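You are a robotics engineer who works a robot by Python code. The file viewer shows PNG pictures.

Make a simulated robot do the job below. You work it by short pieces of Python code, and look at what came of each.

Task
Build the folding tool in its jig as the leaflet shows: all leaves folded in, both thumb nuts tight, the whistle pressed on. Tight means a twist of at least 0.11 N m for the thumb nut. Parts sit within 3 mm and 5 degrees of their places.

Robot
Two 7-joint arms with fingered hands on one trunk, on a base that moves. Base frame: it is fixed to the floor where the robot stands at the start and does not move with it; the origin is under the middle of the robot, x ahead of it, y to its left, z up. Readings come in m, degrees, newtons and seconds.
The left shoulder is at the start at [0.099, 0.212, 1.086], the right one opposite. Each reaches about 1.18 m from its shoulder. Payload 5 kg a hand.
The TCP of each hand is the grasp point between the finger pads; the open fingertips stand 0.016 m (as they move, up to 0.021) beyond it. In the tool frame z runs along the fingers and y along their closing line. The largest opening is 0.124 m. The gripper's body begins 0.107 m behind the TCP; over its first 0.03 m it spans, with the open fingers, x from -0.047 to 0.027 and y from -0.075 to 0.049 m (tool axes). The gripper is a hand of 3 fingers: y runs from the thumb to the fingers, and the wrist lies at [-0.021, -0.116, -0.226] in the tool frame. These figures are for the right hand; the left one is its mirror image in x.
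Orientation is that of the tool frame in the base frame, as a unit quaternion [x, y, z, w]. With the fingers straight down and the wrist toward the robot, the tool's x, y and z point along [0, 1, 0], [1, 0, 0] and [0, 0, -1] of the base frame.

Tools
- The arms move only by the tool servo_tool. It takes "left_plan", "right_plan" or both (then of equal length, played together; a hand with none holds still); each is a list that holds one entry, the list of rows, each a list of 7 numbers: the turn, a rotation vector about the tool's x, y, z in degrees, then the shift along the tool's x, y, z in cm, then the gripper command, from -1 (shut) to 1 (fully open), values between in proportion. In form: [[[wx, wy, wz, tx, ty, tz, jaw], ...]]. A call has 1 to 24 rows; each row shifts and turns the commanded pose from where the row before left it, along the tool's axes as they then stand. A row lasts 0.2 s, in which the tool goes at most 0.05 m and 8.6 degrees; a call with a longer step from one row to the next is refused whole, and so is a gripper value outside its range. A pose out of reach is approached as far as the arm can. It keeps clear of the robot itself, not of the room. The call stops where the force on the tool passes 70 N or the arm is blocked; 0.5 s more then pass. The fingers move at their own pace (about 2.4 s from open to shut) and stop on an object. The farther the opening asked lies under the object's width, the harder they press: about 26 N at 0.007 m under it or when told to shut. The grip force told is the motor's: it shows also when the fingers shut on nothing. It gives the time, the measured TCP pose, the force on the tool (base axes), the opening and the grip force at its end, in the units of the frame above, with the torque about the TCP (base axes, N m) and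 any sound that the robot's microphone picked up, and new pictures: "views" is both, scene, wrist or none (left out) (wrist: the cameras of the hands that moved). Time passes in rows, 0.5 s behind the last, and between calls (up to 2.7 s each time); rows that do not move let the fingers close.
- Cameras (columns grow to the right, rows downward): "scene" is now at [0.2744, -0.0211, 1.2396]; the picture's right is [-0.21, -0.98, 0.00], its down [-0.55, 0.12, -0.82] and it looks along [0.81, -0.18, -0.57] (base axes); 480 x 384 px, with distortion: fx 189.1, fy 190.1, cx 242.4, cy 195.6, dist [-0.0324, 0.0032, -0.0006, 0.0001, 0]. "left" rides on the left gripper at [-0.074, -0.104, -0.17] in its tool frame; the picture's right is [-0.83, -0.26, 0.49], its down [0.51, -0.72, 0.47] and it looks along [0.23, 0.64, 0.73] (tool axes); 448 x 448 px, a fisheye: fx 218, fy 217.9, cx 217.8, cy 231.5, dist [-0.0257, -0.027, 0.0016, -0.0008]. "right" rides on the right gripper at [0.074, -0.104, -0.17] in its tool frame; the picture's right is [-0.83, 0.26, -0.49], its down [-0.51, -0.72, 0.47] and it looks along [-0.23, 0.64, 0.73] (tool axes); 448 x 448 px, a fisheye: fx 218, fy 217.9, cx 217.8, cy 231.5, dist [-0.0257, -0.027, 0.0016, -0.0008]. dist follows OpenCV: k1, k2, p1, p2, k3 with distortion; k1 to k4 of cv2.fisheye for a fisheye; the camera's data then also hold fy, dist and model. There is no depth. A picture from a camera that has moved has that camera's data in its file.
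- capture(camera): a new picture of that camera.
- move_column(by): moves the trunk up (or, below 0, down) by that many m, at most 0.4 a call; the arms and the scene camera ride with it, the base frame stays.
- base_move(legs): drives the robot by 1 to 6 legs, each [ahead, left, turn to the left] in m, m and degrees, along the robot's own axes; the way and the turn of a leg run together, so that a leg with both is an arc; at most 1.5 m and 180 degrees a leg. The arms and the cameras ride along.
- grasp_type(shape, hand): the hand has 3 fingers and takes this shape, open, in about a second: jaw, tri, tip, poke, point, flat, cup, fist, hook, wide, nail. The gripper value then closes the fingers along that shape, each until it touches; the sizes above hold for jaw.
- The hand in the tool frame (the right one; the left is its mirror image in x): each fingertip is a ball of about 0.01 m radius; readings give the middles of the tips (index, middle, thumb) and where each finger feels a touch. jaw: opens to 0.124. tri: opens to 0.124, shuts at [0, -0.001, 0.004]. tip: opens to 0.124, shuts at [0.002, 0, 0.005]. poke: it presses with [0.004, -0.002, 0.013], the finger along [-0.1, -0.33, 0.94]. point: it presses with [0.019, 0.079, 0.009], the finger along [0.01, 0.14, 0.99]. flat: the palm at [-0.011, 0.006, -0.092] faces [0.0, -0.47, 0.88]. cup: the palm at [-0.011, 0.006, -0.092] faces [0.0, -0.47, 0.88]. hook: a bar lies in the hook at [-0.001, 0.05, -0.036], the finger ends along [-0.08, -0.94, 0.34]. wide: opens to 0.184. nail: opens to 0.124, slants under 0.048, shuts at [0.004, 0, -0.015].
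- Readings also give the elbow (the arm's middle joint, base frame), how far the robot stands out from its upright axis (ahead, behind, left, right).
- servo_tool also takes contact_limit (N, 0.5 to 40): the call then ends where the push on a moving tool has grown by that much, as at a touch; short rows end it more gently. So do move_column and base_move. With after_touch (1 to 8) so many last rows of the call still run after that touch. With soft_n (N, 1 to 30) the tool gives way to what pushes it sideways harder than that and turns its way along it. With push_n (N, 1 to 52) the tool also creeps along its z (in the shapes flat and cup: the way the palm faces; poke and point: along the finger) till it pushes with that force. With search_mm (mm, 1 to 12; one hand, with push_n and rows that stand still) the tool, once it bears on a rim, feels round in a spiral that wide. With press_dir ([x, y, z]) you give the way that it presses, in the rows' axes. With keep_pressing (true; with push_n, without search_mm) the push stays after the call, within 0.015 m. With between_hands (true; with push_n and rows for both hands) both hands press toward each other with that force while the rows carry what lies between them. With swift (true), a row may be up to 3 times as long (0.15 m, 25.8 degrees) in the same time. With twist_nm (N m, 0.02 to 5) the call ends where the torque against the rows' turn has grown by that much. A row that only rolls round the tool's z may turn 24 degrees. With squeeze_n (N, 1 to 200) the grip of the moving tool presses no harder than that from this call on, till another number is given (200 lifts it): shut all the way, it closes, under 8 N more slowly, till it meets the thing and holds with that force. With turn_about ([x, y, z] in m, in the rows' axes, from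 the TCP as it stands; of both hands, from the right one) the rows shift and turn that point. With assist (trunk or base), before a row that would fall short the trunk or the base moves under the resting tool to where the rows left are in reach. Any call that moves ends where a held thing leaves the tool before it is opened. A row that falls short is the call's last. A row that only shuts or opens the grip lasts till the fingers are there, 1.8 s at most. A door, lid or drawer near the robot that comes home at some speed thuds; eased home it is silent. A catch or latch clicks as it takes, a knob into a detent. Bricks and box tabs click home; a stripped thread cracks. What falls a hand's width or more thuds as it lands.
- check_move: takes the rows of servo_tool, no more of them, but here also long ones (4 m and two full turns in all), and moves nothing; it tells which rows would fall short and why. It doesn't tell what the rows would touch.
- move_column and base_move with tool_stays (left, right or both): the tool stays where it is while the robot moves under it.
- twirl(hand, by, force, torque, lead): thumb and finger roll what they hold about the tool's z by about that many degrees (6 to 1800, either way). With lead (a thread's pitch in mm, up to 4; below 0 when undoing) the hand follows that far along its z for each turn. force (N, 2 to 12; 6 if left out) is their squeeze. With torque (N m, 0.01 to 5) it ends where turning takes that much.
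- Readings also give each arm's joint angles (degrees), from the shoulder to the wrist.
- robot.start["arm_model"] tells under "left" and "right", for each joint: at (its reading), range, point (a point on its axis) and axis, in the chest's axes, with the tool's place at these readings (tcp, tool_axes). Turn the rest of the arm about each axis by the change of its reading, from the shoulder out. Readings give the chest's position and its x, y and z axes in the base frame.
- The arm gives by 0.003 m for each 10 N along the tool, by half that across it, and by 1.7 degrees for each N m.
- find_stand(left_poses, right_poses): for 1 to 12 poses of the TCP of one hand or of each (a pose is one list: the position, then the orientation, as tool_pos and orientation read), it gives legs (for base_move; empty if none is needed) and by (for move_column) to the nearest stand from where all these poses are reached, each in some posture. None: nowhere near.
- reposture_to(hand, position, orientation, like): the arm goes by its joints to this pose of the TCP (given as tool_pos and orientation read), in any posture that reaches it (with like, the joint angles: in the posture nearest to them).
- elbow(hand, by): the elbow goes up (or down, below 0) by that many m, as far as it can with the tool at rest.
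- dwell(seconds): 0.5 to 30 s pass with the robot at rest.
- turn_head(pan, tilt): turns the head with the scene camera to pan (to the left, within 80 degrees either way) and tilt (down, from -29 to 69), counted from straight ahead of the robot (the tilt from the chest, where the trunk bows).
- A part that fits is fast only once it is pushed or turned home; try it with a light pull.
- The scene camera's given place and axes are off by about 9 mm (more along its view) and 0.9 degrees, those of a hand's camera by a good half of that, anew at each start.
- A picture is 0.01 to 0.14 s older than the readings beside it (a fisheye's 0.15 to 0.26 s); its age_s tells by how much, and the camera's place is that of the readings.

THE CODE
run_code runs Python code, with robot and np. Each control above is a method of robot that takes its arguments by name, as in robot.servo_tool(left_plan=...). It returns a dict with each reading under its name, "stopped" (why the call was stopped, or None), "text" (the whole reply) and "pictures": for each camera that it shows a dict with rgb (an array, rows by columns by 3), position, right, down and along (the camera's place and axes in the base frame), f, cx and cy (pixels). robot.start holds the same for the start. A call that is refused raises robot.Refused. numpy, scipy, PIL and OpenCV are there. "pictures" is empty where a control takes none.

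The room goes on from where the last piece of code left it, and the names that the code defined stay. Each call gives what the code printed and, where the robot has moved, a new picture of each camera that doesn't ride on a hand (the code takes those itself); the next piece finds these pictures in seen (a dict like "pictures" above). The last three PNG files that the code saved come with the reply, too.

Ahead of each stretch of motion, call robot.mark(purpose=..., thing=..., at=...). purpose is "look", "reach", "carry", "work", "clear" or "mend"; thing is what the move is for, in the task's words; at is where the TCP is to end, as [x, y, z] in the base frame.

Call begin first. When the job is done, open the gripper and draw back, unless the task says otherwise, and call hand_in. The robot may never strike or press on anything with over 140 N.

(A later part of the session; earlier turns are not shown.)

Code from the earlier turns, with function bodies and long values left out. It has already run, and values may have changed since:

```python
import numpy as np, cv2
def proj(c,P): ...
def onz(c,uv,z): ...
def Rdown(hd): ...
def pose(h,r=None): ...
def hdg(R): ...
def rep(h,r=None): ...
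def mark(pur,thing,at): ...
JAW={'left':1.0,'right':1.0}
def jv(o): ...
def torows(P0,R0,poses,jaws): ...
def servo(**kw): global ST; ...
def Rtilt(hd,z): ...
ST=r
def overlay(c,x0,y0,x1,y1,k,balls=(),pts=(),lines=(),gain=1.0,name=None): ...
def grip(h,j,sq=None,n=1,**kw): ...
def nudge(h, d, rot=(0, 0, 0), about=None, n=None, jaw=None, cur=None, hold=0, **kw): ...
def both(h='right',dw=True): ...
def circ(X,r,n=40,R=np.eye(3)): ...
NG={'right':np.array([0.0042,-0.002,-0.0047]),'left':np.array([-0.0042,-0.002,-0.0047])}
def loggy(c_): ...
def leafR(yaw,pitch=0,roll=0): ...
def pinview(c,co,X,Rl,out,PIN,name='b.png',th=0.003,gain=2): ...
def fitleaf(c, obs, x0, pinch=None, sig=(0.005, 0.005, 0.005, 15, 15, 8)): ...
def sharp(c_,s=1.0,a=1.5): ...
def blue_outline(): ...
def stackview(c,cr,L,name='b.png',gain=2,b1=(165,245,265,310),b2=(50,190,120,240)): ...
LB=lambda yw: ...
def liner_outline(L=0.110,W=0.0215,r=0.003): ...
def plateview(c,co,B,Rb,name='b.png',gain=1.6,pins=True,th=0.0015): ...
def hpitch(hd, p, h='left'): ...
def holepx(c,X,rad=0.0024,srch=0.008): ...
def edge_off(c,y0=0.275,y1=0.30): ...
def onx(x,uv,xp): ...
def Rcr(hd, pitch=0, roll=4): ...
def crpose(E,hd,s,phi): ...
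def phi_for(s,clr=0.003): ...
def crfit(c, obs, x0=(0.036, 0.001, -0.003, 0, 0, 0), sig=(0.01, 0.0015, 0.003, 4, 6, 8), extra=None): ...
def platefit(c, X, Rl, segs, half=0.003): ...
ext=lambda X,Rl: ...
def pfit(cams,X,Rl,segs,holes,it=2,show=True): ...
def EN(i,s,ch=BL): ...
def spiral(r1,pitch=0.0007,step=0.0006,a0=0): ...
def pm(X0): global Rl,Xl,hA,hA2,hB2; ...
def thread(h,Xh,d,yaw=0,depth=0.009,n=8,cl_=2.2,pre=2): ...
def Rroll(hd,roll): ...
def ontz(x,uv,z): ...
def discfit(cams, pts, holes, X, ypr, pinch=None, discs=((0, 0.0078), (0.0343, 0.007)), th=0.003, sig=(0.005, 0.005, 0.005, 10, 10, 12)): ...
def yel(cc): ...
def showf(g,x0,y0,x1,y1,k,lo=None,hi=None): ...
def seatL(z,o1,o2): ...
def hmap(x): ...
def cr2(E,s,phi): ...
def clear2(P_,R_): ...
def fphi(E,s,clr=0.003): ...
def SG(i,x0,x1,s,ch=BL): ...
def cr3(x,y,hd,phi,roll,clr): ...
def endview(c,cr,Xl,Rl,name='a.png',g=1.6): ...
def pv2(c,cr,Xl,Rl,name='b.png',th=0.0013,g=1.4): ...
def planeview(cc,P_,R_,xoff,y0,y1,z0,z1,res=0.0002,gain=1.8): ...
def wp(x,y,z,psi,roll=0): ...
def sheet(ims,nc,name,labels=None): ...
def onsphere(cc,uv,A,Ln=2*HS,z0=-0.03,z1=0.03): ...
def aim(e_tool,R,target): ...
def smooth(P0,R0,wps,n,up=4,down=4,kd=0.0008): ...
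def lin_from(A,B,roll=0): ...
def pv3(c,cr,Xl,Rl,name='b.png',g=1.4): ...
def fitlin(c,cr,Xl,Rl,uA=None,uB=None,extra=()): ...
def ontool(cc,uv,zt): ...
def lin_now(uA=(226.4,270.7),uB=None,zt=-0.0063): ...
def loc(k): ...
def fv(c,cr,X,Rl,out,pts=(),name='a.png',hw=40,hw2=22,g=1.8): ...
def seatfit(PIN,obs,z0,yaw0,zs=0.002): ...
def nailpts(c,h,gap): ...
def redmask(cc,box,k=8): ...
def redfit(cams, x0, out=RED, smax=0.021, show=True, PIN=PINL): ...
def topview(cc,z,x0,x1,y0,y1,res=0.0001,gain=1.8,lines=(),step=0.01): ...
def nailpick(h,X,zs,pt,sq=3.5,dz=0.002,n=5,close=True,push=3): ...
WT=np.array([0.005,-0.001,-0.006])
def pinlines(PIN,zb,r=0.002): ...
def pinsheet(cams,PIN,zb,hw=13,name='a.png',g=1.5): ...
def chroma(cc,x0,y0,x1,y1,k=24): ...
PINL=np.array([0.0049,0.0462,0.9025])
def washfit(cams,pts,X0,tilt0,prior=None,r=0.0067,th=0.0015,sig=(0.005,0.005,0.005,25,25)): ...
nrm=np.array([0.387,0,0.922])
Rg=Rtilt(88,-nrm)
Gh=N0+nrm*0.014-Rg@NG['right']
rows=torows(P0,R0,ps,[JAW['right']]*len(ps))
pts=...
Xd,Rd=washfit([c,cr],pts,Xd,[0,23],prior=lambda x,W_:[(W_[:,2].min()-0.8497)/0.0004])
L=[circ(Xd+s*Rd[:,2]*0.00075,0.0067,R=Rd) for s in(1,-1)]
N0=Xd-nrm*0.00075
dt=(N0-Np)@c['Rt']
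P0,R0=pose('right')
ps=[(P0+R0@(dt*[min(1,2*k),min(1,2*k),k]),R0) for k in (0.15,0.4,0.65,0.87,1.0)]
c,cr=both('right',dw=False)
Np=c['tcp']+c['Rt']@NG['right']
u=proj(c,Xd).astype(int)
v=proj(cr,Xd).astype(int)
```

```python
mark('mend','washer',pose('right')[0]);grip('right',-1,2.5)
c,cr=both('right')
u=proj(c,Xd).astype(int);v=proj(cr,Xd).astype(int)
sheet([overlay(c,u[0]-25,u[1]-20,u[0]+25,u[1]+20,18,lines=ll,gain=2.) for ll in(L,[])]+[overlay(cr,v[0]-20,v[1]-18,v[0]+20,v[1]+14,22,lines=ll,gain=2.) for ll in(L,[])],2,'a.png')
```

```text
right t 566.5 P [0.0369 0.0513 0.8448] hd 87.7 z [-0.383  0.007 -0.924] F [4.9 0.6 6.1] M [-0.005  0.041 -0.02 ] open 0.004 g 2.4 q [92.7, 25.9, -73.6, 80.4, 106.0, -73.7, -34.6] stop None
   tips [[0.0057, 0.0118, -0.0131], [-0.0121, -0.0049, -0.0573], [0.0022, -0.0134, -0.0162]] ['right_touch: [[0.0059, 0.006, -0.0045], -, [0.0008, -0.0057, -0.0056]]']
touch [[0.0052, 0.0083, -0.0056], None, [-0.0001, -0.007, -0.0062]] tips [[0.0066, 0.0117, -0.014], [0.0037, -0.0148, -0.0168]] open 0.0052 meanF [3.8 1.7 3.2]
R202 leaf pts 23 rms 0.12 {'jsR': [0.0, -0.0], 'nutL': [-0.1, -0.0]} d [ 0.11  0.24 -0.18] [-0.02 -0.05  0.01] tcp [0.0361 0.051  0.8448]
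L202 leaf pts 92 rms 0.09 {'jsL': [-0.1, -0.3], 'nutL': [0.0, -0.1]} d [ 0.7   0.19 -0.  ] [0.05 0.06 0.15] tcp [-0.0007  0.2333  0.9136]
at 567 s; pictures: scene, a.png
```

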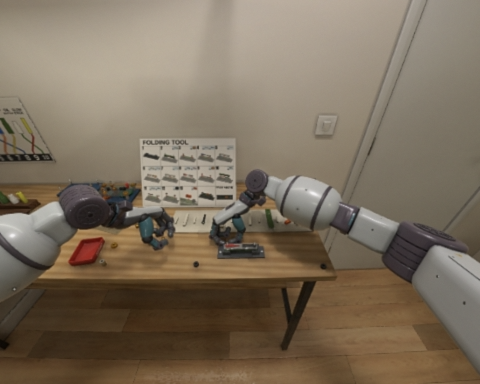

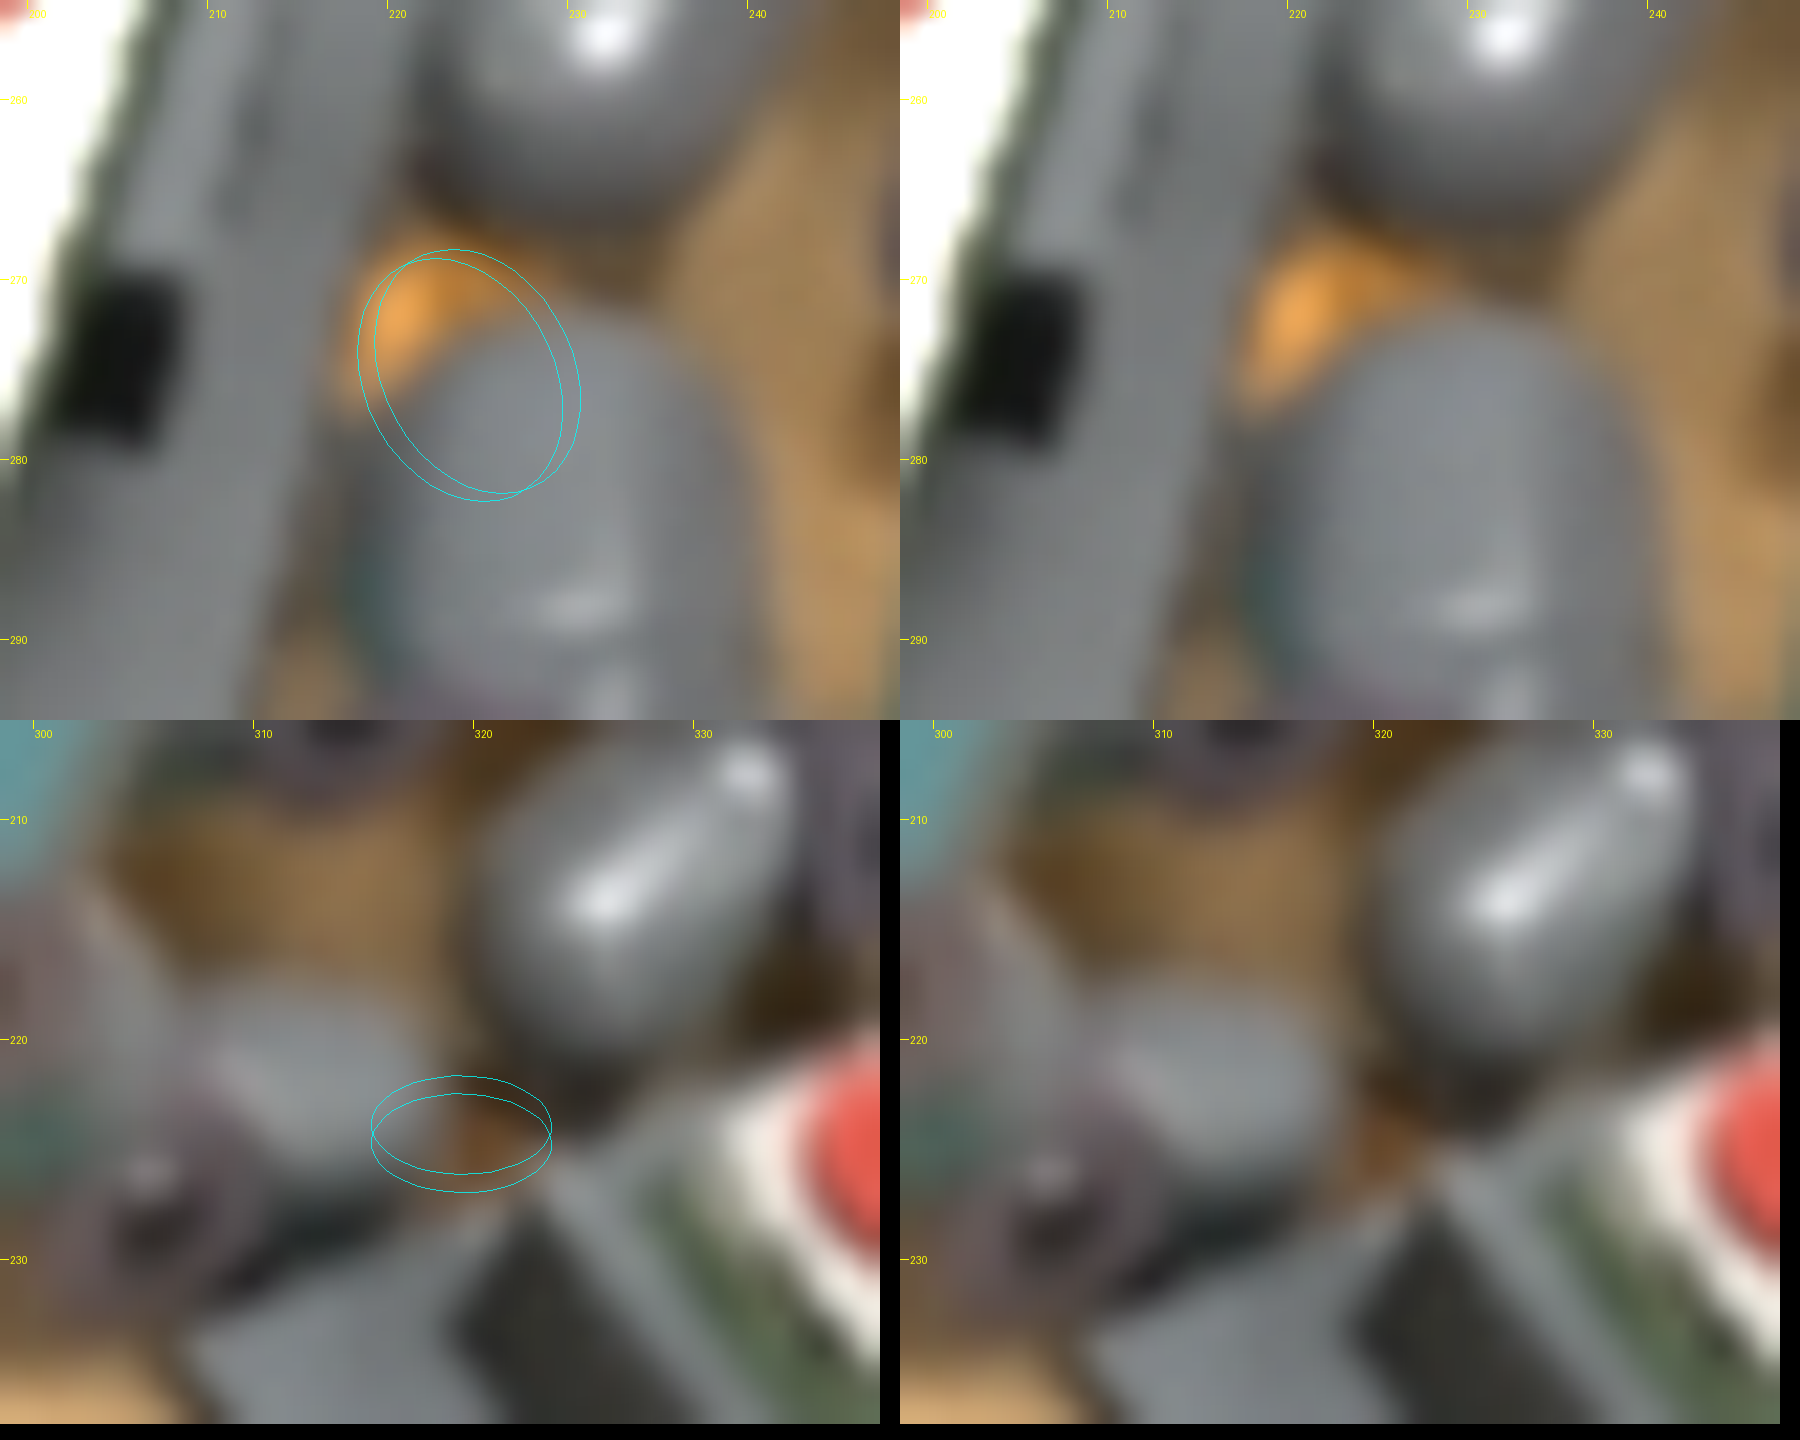

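```python
P0,R0=pose('right');Rp=Rdown(15);G=PINL+[0,0,0.010]-Rp@WT;mark('carry','washer',G)
dn=np.array([0.6,0,0.8]);ps=[(P0+dn*s,R0) for s in(0.002,0.006,0.012)]
ps+=smooth(ps[-1][0],R0,[(np.array([0.047,0.049,0.885]),Rtilt(78,[-0.3,0,-0.95])),(np.array([0.038,0.046,0.918]),Rtilt(52,[-0.14,0,-0.99])),(G+[0.004,0,0.010],Rdown(18)),(G,Rp)],18,up=1,down=4,kd=0.001)
rows=torows(P0,R0,ps,[-1]*len(ps));print(np.linalg.norm(np.array(rows)[:,:3],axis=1).max())
r=servo(right_plan=[rows]);rep('right')
c,cr=both('right')
Xw=c['tcp']+c['Rt']@WT;print((Xw-PINL)*1000)
def wv(c,cr,Xw,Rw_=np.eye(3),PIN=None,g=2.6,r=0.0067,th=0.0015):
    u=proj(c,Xw).astype(int);v=proj(cr,Xw).astype(int);LL=[circ(Xw+s*Rw_[:,2]*th/2,rr,R=Rw_) for s in(1,-1) for rr in(r,0.0024)]
    if PIN is not None: LL+=[[PIN,PIN-[0,0,0.013]],circ(PIN,0.002)]
    sheet([overlay(c,u[0]-15,u[1]-12,u[0]+11,u[1]+12,32,gain=g,lines=ll) for ll in(LL,[])]+[overlay(cr,v[0]-10,v[1]-8,v[0]+10,v[1]+11,41,gain=g,lines=ll) for ll in(LL,[])],2,'a.png')
wv(c,cr,Xw,PIN=PINL)
```

```text
7.52211544661684
right t 568.2 P [0.039  0.049  0.8493] hd 87.8 z [-0.383  0.007 -0.924] F [-0.2  0.5  0.8] M [0.006 0.013 0.02 ] open 0.0001 g 2.4 q [93.0, 25.7, -73.2, 79.9, 106.1, -74.3, -34.8] stop stopped in row 4 (right hand): the held thing left the tool; the commanded pose is now the measured one
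touch None tips [[0.0058, 0.0072, -0.0144], [0.0031, -0.01, -0.0172]] open 0.0001 meanF [-0.6 -0.   0.1]
R203 leaf pts 23 rms 0.11 {'jsR': [0.0, 0.0], 'nutL': [0.0, -0.1]} d [0.47 0.66 0.4 ] [-0.02 -0.02  0.08] tcp [0.0398 0.0497 0.8489]
L203 leaf pts 92 rms 0.09 {'jsL': [-0.2, -0.2], 'nutL': [0.1, -0.1]} d [0.72 0.25 0.06] [0.05 0.04 0.15] tcp [-0.0007  0.2332  0.9138]
[ 32.5433   2.6502 -46.0852]
at 569 s; pictures: scene, a.png
```

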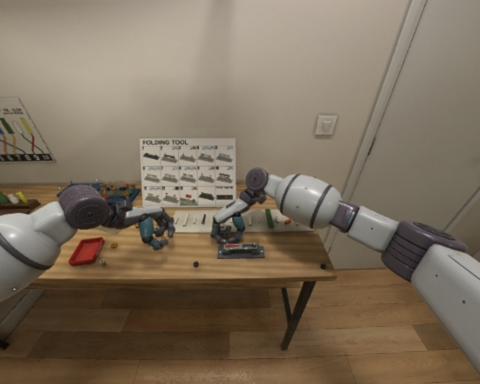

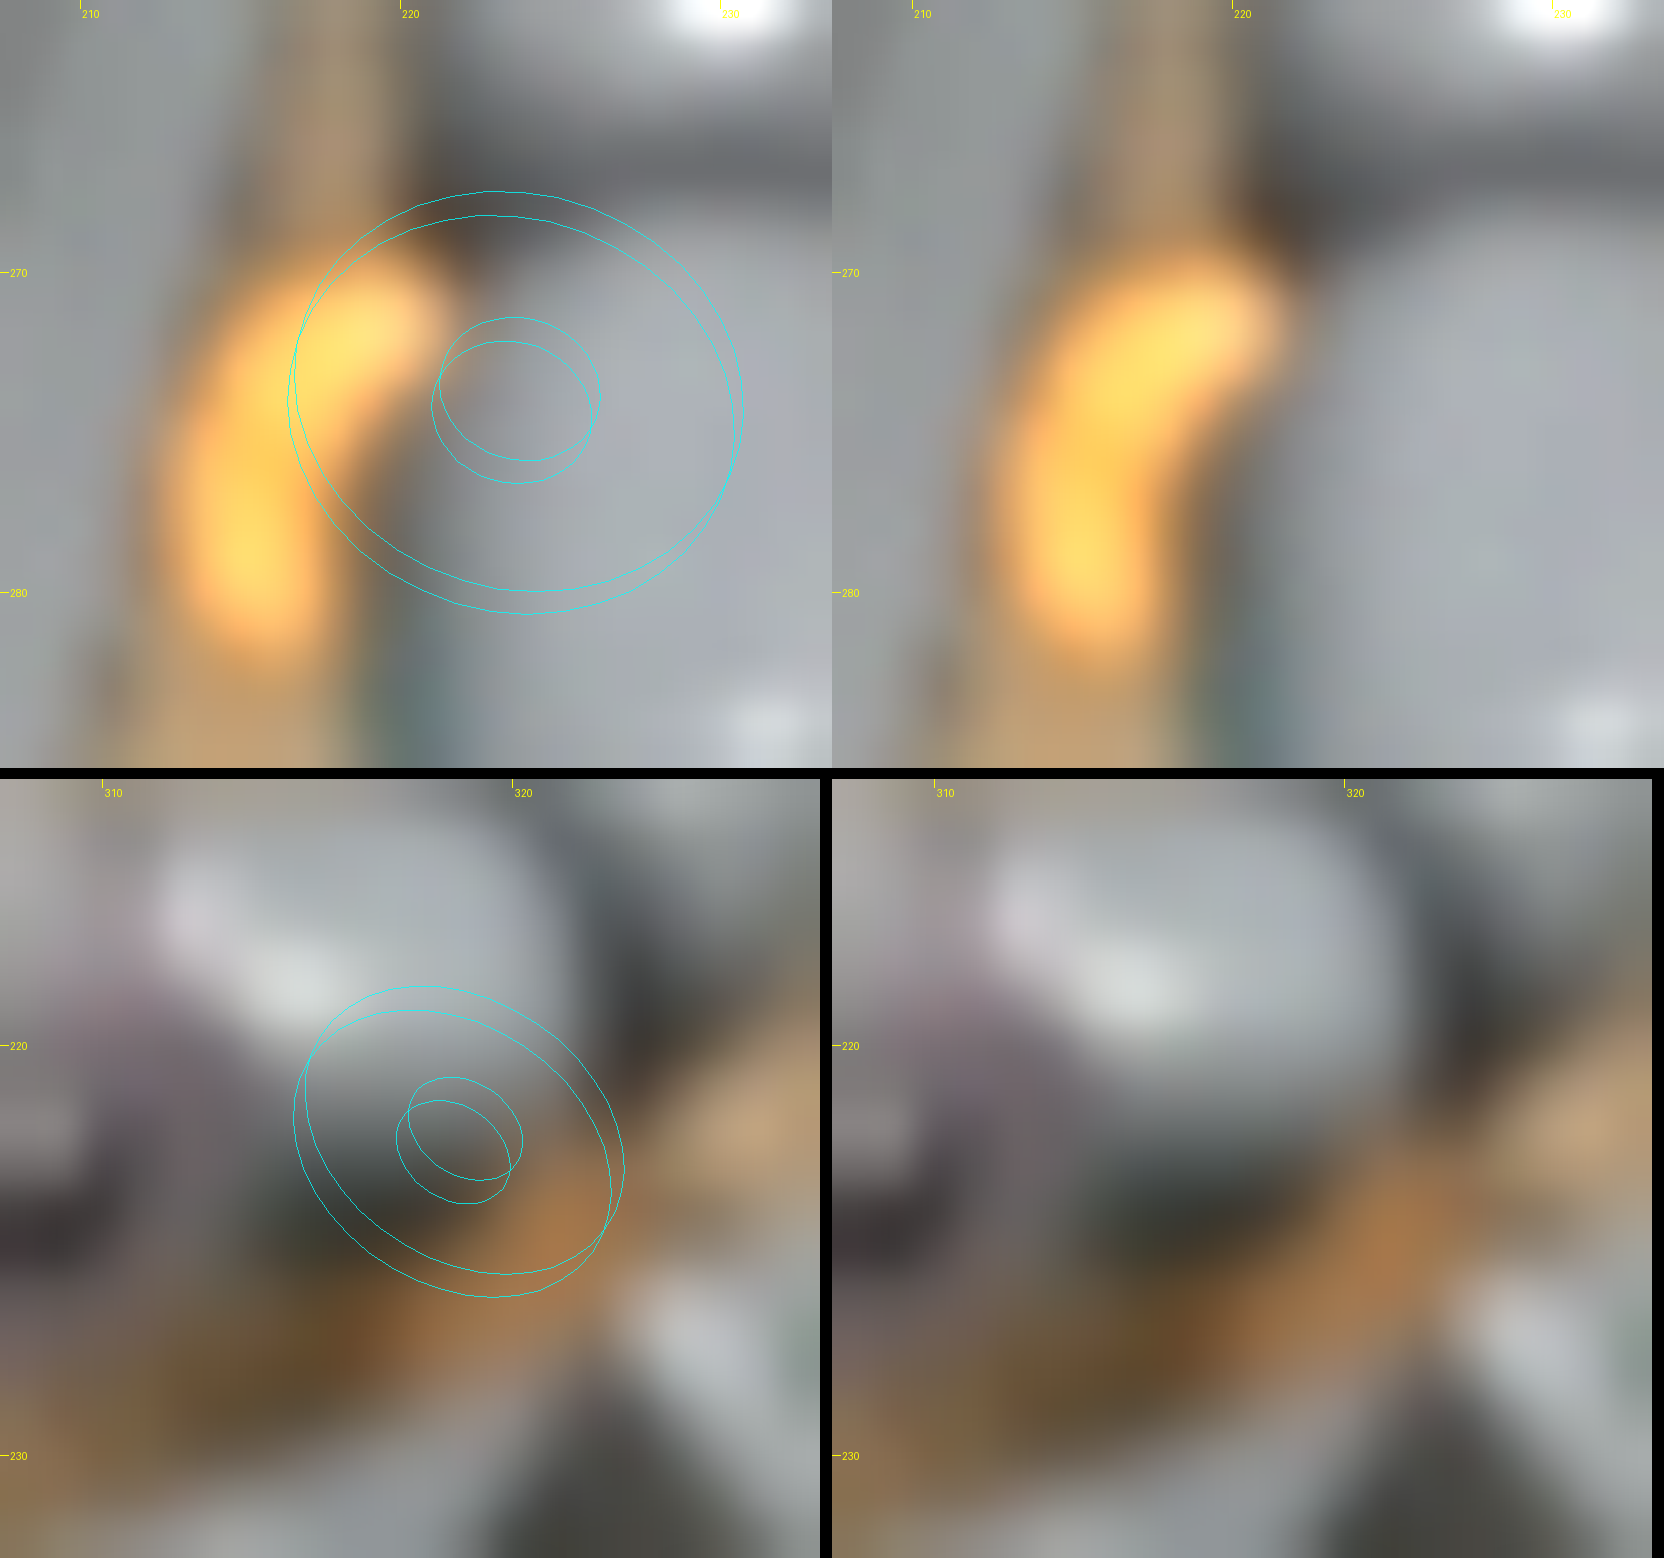

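```python
pts=[(0,uv,0.3,'e') for uv in[(212.4,277.3),(213.6,273),(216.3,270.2),(219.3,269.3),(213.3,281)]]+[(1,uv,0.4,'e') for uv in[(323.3,224.5),(321.8,227)]]
Xd,Rd=washfit([c,cr],pts,[0.0355,0.048,0.8505],[0,0],sig=(0.005,0.005,0.0002,1,1))
print(onz(c,(212.3,271),0.8557),onz(c,(209,283),0.8557))
wv(c,cr,Xd,g=1.8)
Rh=Rtilt(88,[-np.sin(np.radians(40)),0,-np.cos(np.radians(40))]);IC=np.array([-0.0003,0.001,-0.005])
Gk=np.array([Xd[0]+0.001,Xd[1],0.8502])-Rh@IC;P0,R0=pose('right');print(Gk,P0)
rows=torows(P0,R0,[(Gk+[0.002,0,0.005],Rh),(Gk,Rh),(Gk+[0.02,0,0],Rh)],[-1]*3);print(robot.check_move(right_plan=[rows])['text'][:300])
```

```text
fit [ 34.1  48.3 850.6   0.4  -0. ] sd [0.2 0.2 0.2 1.  1. ] res [-0.2 -1.3  0.6  2.2  2.7  2.4 -2.7]
[0.0264 0.0492 0.8557] [0.0264 0.036  0.8557]
[0.0317 0.0473 0.8466] [0.039  0.049  0.8492]
every row is in reach
right fingertips at the last pose, as now bent (base frame): [[0.703, 0.051, 0.861], [0.74, 0.024, 0.885], [0.7, 0.034, 0.861]]
at 569 s; pictures: scene, a.png
```

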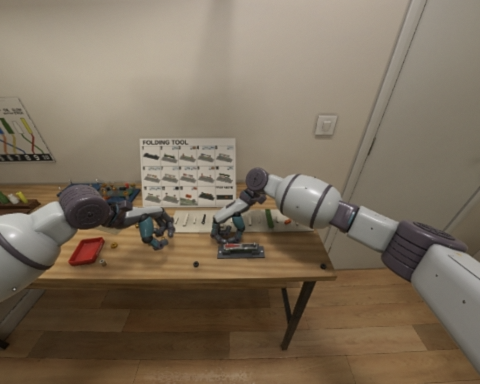

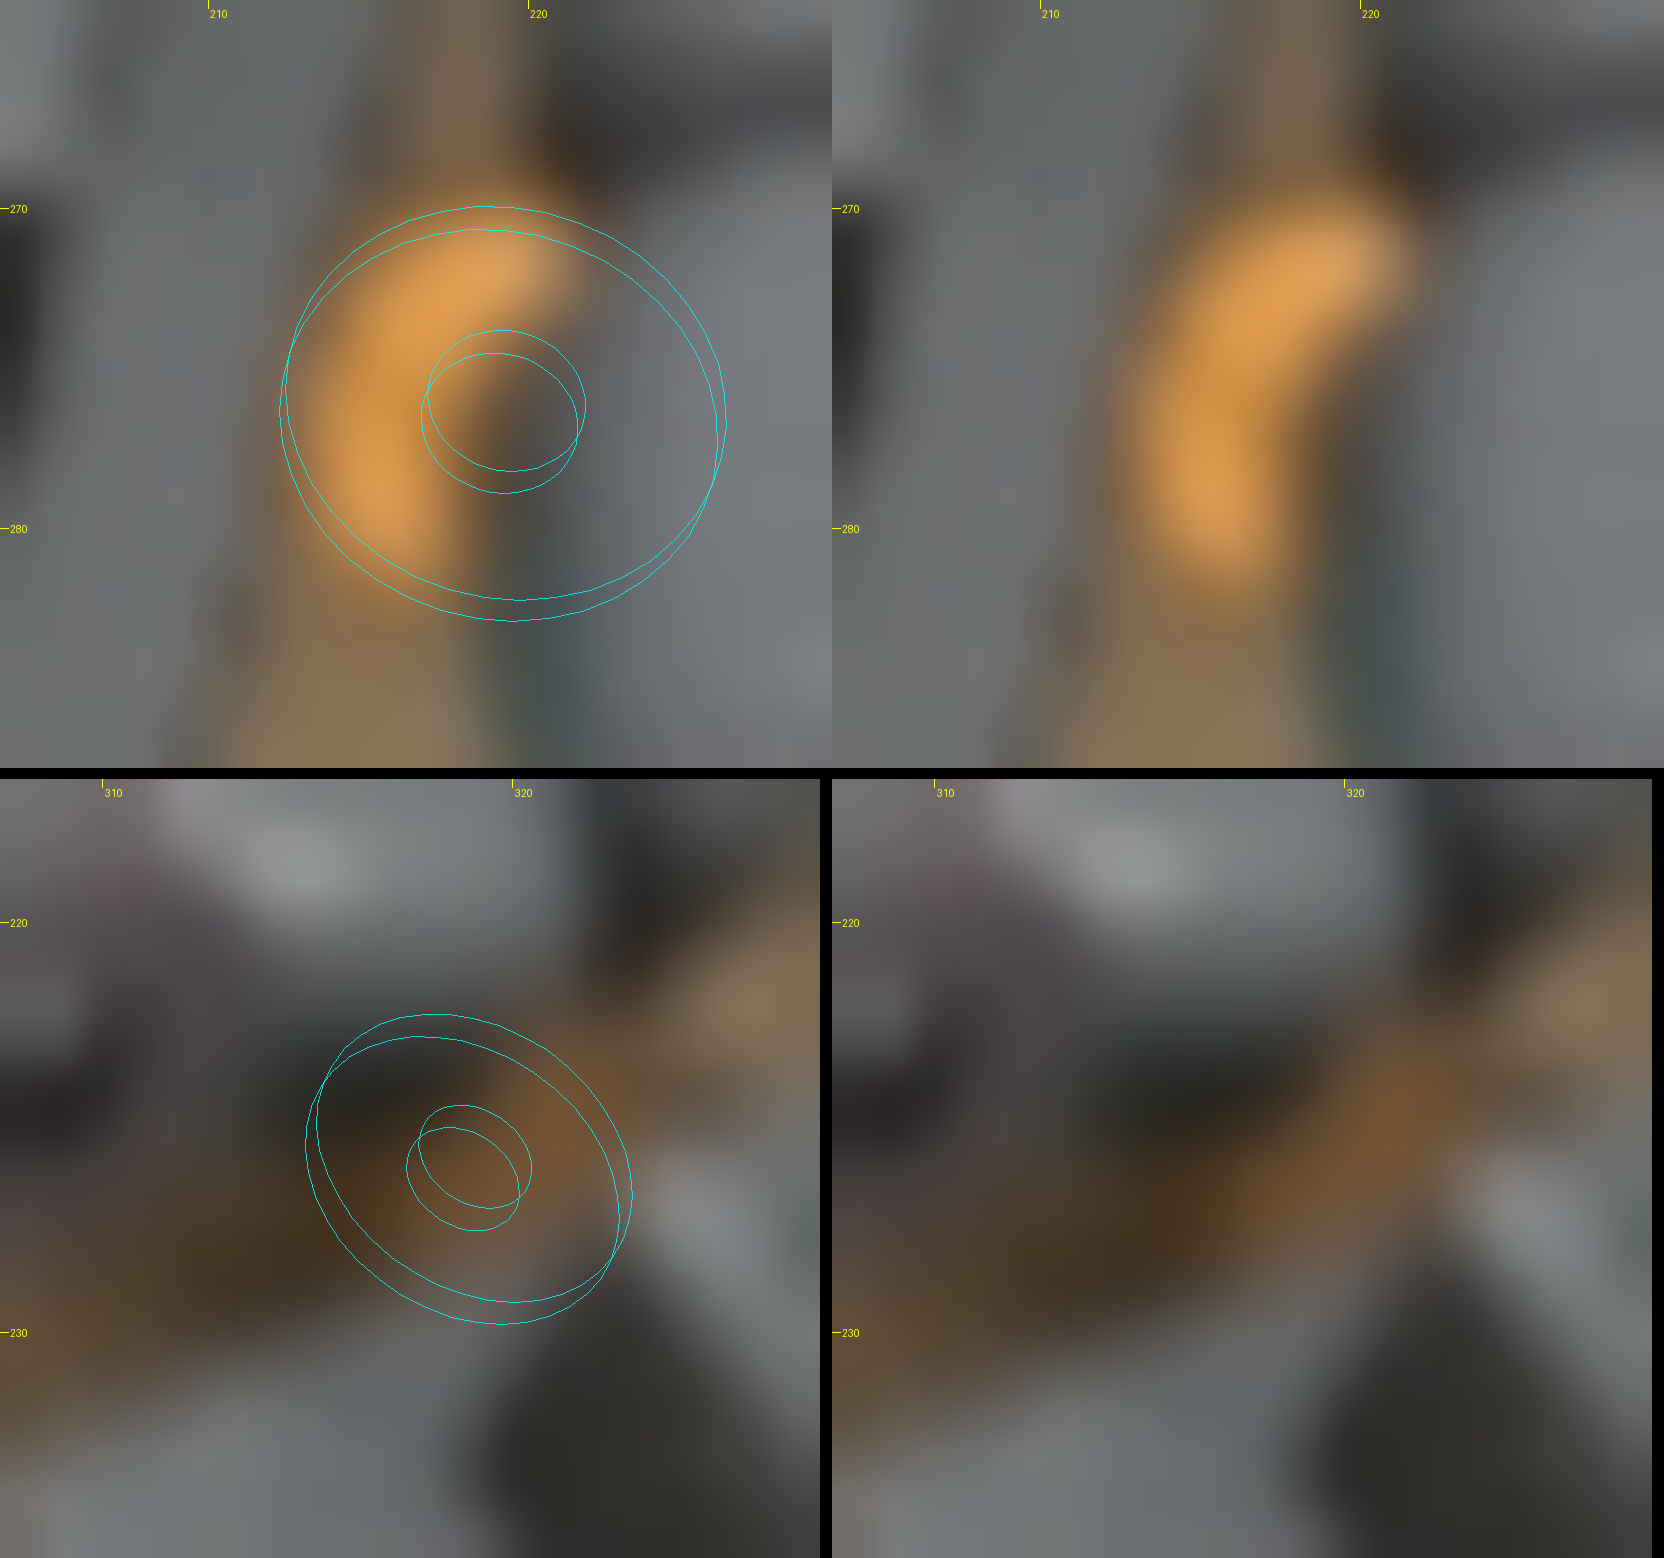

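```python
Xd=np.array([0.0341,0.0489,0.8505]);IC=np.array([-0.0003,0.0120,-0.005]);JAW['right']=jv(0.0165)
Gk=np.array([Xd[0]+0.0012,Xd[1],0.8502+0.005])-Rh@IC;P0,R0=pose('right');off=c['tcp']-P0
mark('mend','washer',Gk)
ps=smooth(P0,R0,[((P0+Gk-off)/2+[0.001,0,0.003],Rtilt(88,[-0.53,0,-0.848])),(Gk-off,Rh)],6,up=1,down=2)
r=servo(right_plan=[torows(P0,R0,ps,[JAW['right']]*6)],contact_limit=4);rep('right')
c,cr=both('right')
K_=c['tcp']+c['Rt']@IC;print((K_-Xd)*1000)
def wv2(c,cr,Xd,pts,g=2.):
    L=[circ(Xd+[0,0,0.00075],r_) for r_ in(0.0067,0.0024)];u=proj(c,Xd).astype(int);v=proj(cr,Xd).astype(int)
    sheet([overlay(c,u[0]-22,u[1]-22,u[0]+22,u[1]+18,20,lines=ll,pts=pp,gain=g) for ll,pp in((L,pts),([],[]))]+[overlay(cr,v[0]-18,v[1]-18,v[0]+18,v[1]+12,24,lines=ll,pts=pp,gain=g) for ll,pp in((L,pts),([],[]))],2,'a.png')
wv2(c,cr,Xd,[K_,K_+c['Rt']@[0.012,0,0]])
```

```text
right t 570.4 P [0.0316 0.0352 0.853 ] hd 88.4 z [-0.642 -0.001 -0.766] F [-0.1 -0.5 -0.2] M [-0.017  0.015  0.02 ] open 0.0166 g 0.2 q [91.9, 21.5, -71.8, 67.7, 116.2, -86.4, -34.1] stop None
touch None tips [[0.0052, 0.0176, -0.0149], [0.0029, -0.0185, -0.0173]] open 0.0166 meanF [-0.  -0.2  0.2]
R204 leaf pts 17 rms 0.13 {'jsR': [-0.0, 0.0], 'nutL': [0.1, -0.1]} d [0.08 1.12 0.41] [ 0.09 -0.01  0.05] tcp [0.0312 0.0369 0.8519]
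L204 leaf pts 92 rms 0.09 {'jsL': [-0.2, -0.2], 'nutL': [0.0, -0.1]} d [ 0.75  0.26 -0.01] [0.05 0.04 0.15] tcp [-0.0006  0.2332  0.9137]
[ 0.8578 -0.0213  4.7261]
at 571 s; pictures: scene, a.png
```

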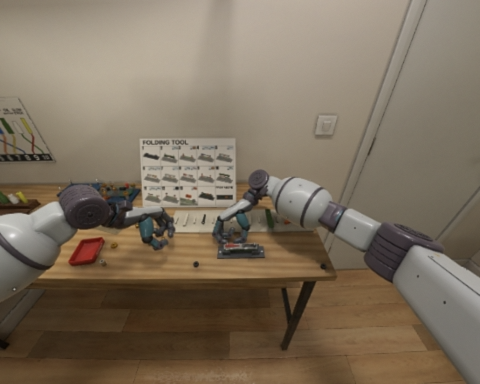

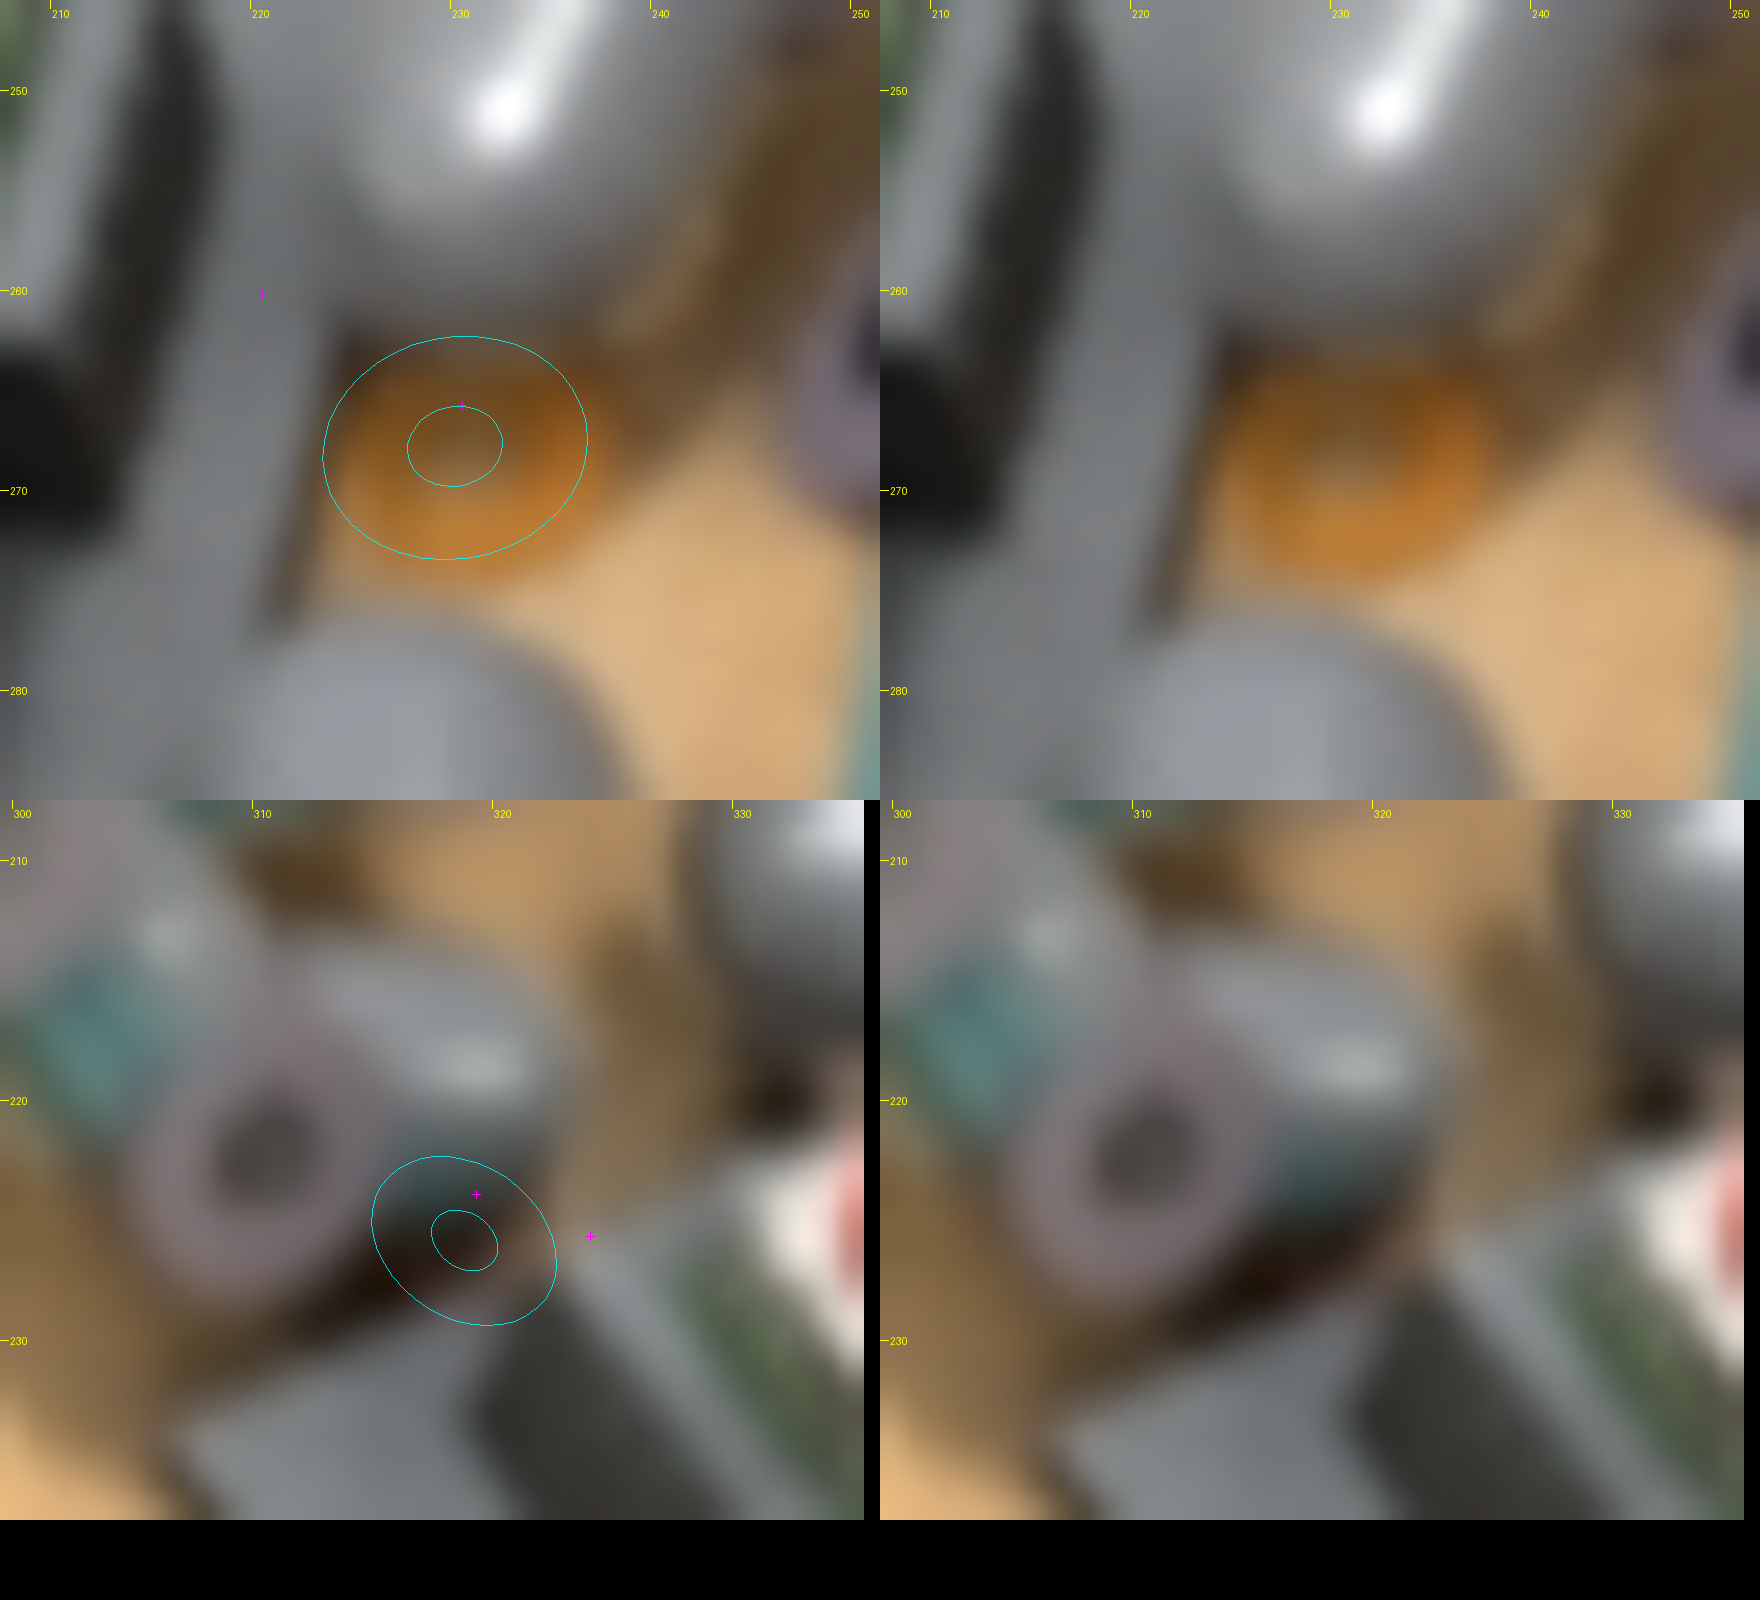

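```python
Xd=np.array([0.0349,0.0488,0.8505]);mark('mend','washer',pose('right')[0]+[0,-0.0008,-0.0055])
nudge('right',[0.0,-0.0008,-0.0062],n=7,contact_limit=1.5)
c,cr=both('right');K_=c['tcp']+c['Rt']@IC;print((K_-Xd)*1000)
tt=[c['tcp']+c['Rt']@np.array(t) for t in (ST.get('right_touch') or []) if t];print(np.round(tt,4))
wv2(c,cr,Xd,[K_]+tt)
```

```text
right t 572.8 P [0.0311 0.0363 0.8471] hd 88.4 z [-0.642 -0.001 -0.766] F [ 0.2 -0.3  1.8] M [ 0.026 -0.011  0.   ] open 0.0166 g 0.1 q [91.6, 21.3, -71.7, 67.4, 115.9, -86.4, -34.5] stop stopped in row 7 (right hand): the force on the tool changed by as much as was asked; the commanded pose now lies on the row's line, as far along as the tool got
touch [[-0.0015, 0.0169, -0.0072], None, None] tips [[0.0042, 0.0178, -0.0142], [0.0029, -0.0185, -0.0173]] open 0.0166 meanF [ 0.4 -0.3  1.2]
R205 leaf pts 16 rms 0.12 {'jsR': [-0.0, 0.0], 'nutL': [-0.0, -0.0]} d [-0.48  0.45  1.06] [ 0.04 -0.07  0.07] tcp [0.0311 0.0367 0.8475]
L205 leaf pts 92 rms 0.09 {'jsL': [-0.2, -0.2], 'nutL': [0.0, -0.1]} d [0.75 0.21 0.02] [0.05 0.04 0.15] tcp [-0.0008  0.2331  0.9138]
[-0.1057 -0.0744  0.4263]
[[0.0372 0.0536 0.8517]]
at 573 s; pictures: scene, a.png
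```

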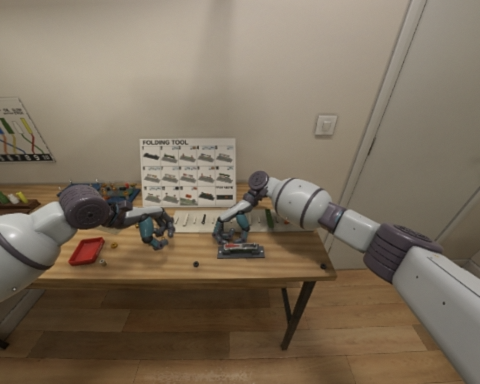

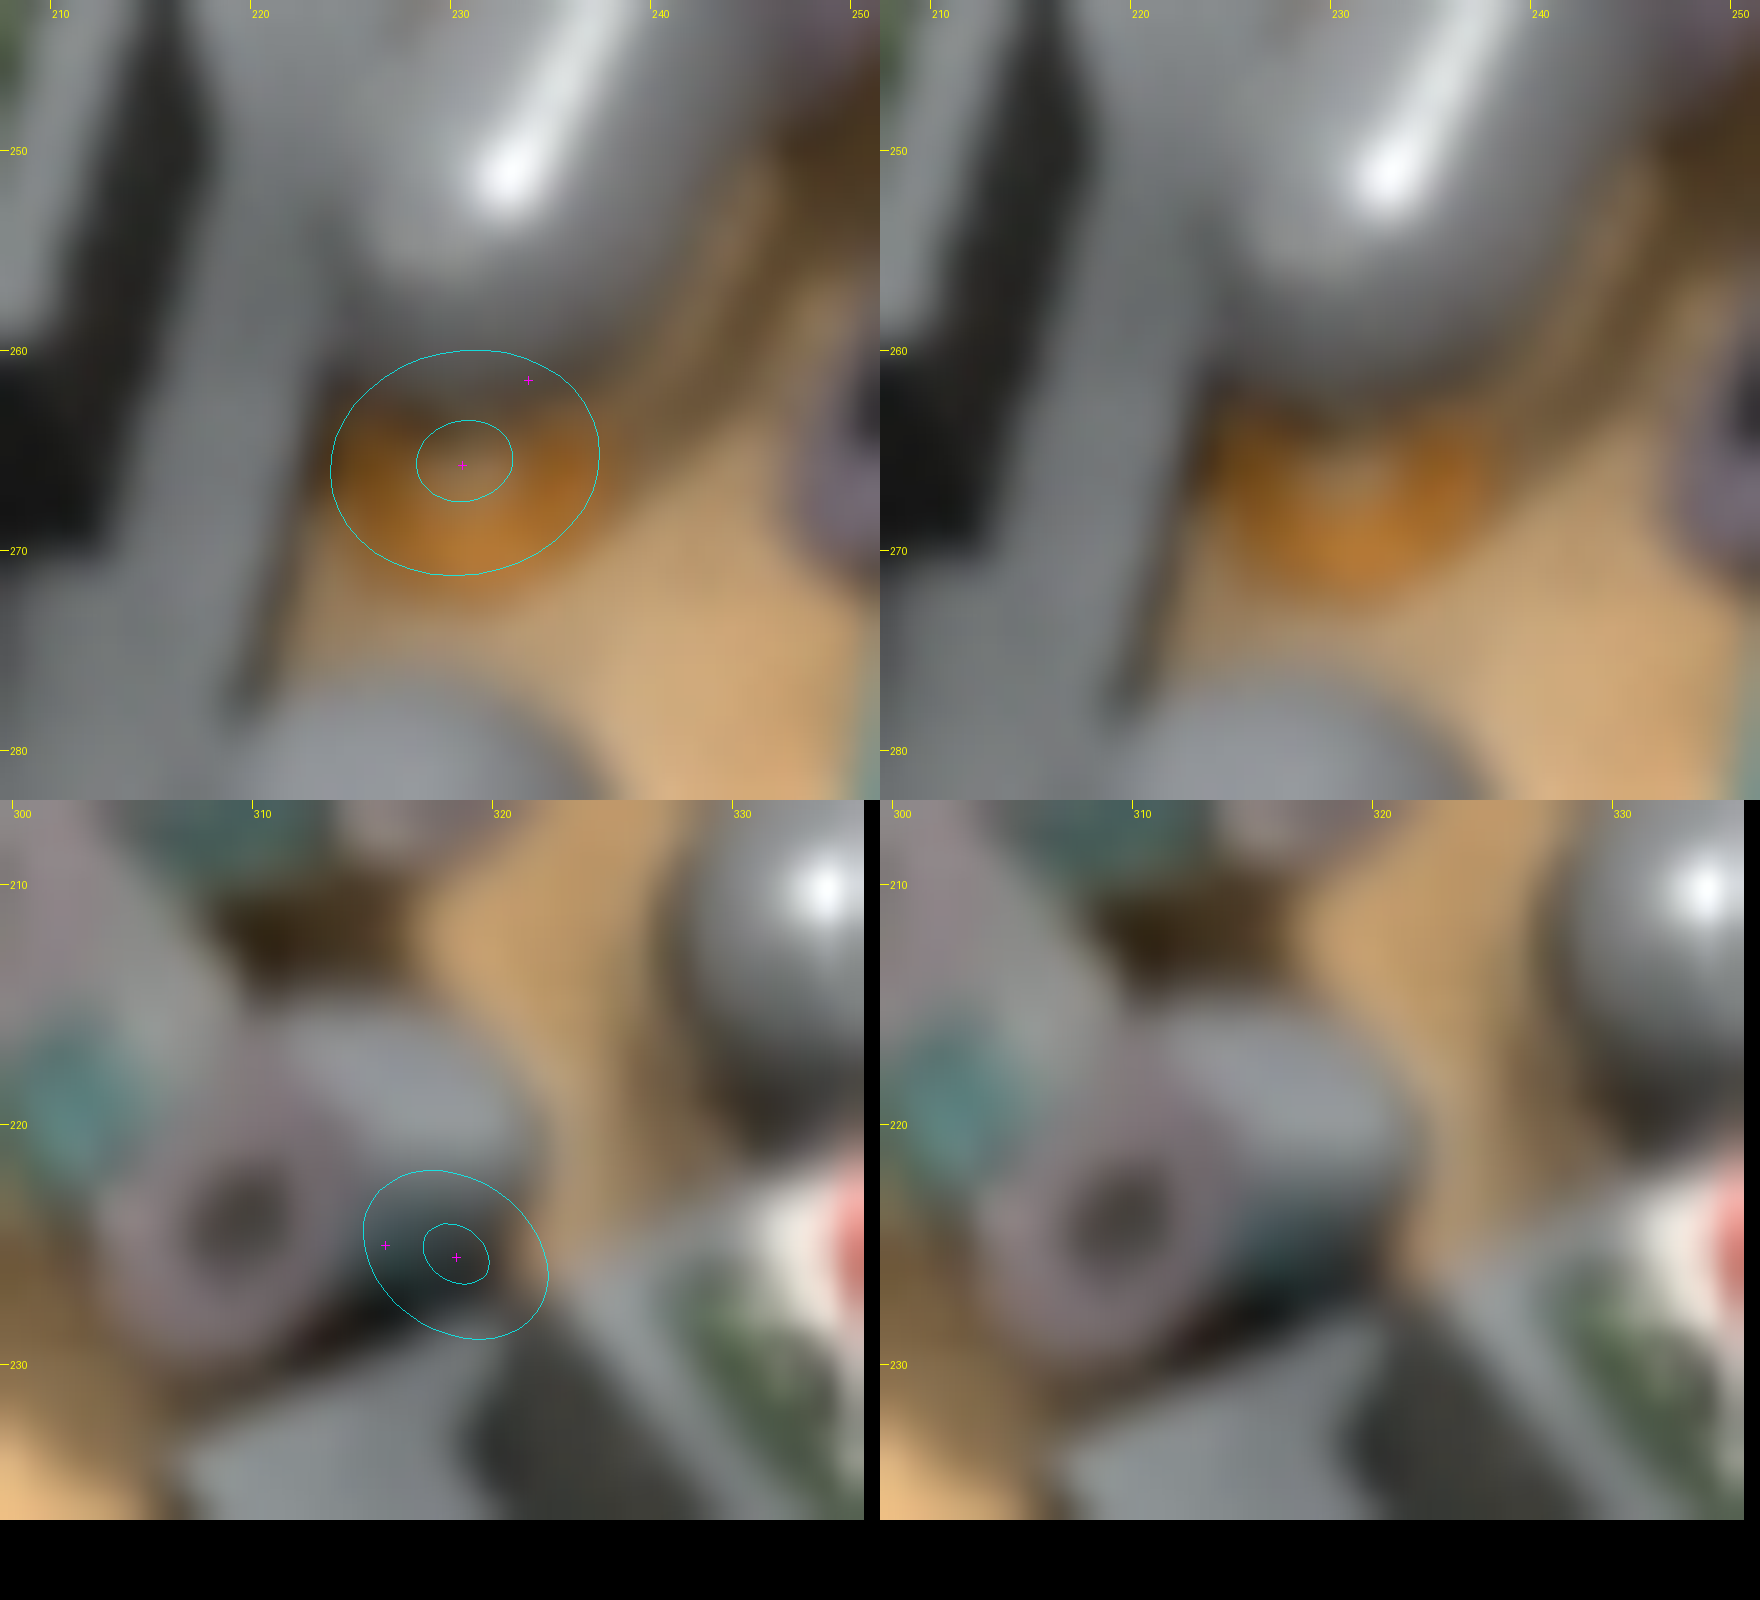

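```python
P0,R0=pose('right');mark('mend','washer',P0+[0.022,0,0])
ps=[(P0+np.array([0.022*k,0,-0.0005]),R0) for k in(0.04,0.15,0.35,0.57,0.78,0.93,1)]
r=servo(right_plan=[torows(P0,R0,ps,[JAW['right']]*len(ps))]);rep('right')
c,cr=both('right');K_=c['tcp']+c['Rt']@IC
tt=[c['tcp']+c['Rt']@np.array(t) for t in (ST.get('right_touch') or []) if t];print(np.round(tt,4))
wv2(c,cr,Xd+[0.022,0,0],[K_]+tt)
```

```text
right t 574.9 P [0.0517 0.0354 0.8471] hd 88.4 z [-0.643  0.001 -0.766] F [-0.5  0.7  0.7] M [0.024 0.02  0.01 ] open 0.016 g 0.0 q [92.5, 19.2, -71.2, 62.2, 115.7, -88.3, -36.8] stop None
touch None tips [[0.0048, 0.0193, -0.0147], [0.0029, -0.0185, -0.0173]] open 0.0177 meanF [-0.5  0.3  0.5]
R206 leaf pts 15 rms 0.14 {'jsR': [0.1, -0.0], 'nutL': [-0.2, -0.1]} d [-0.74  0.39  1.35] [ 0.16 -0.02  0.08] tcp [0.0519 0.0355 0.8474]
L206 leaf pts 92 rms 0.09 {'jsL': [-0.1, -0.1], 'nutL': [0.1, -0.1]} d [0.6  0.21 0.11] [0.05 0.03 0.15] tcp [-0.0007  0.2332  0.9138]
[]
at 575 s; pictures: scene, a.png
```

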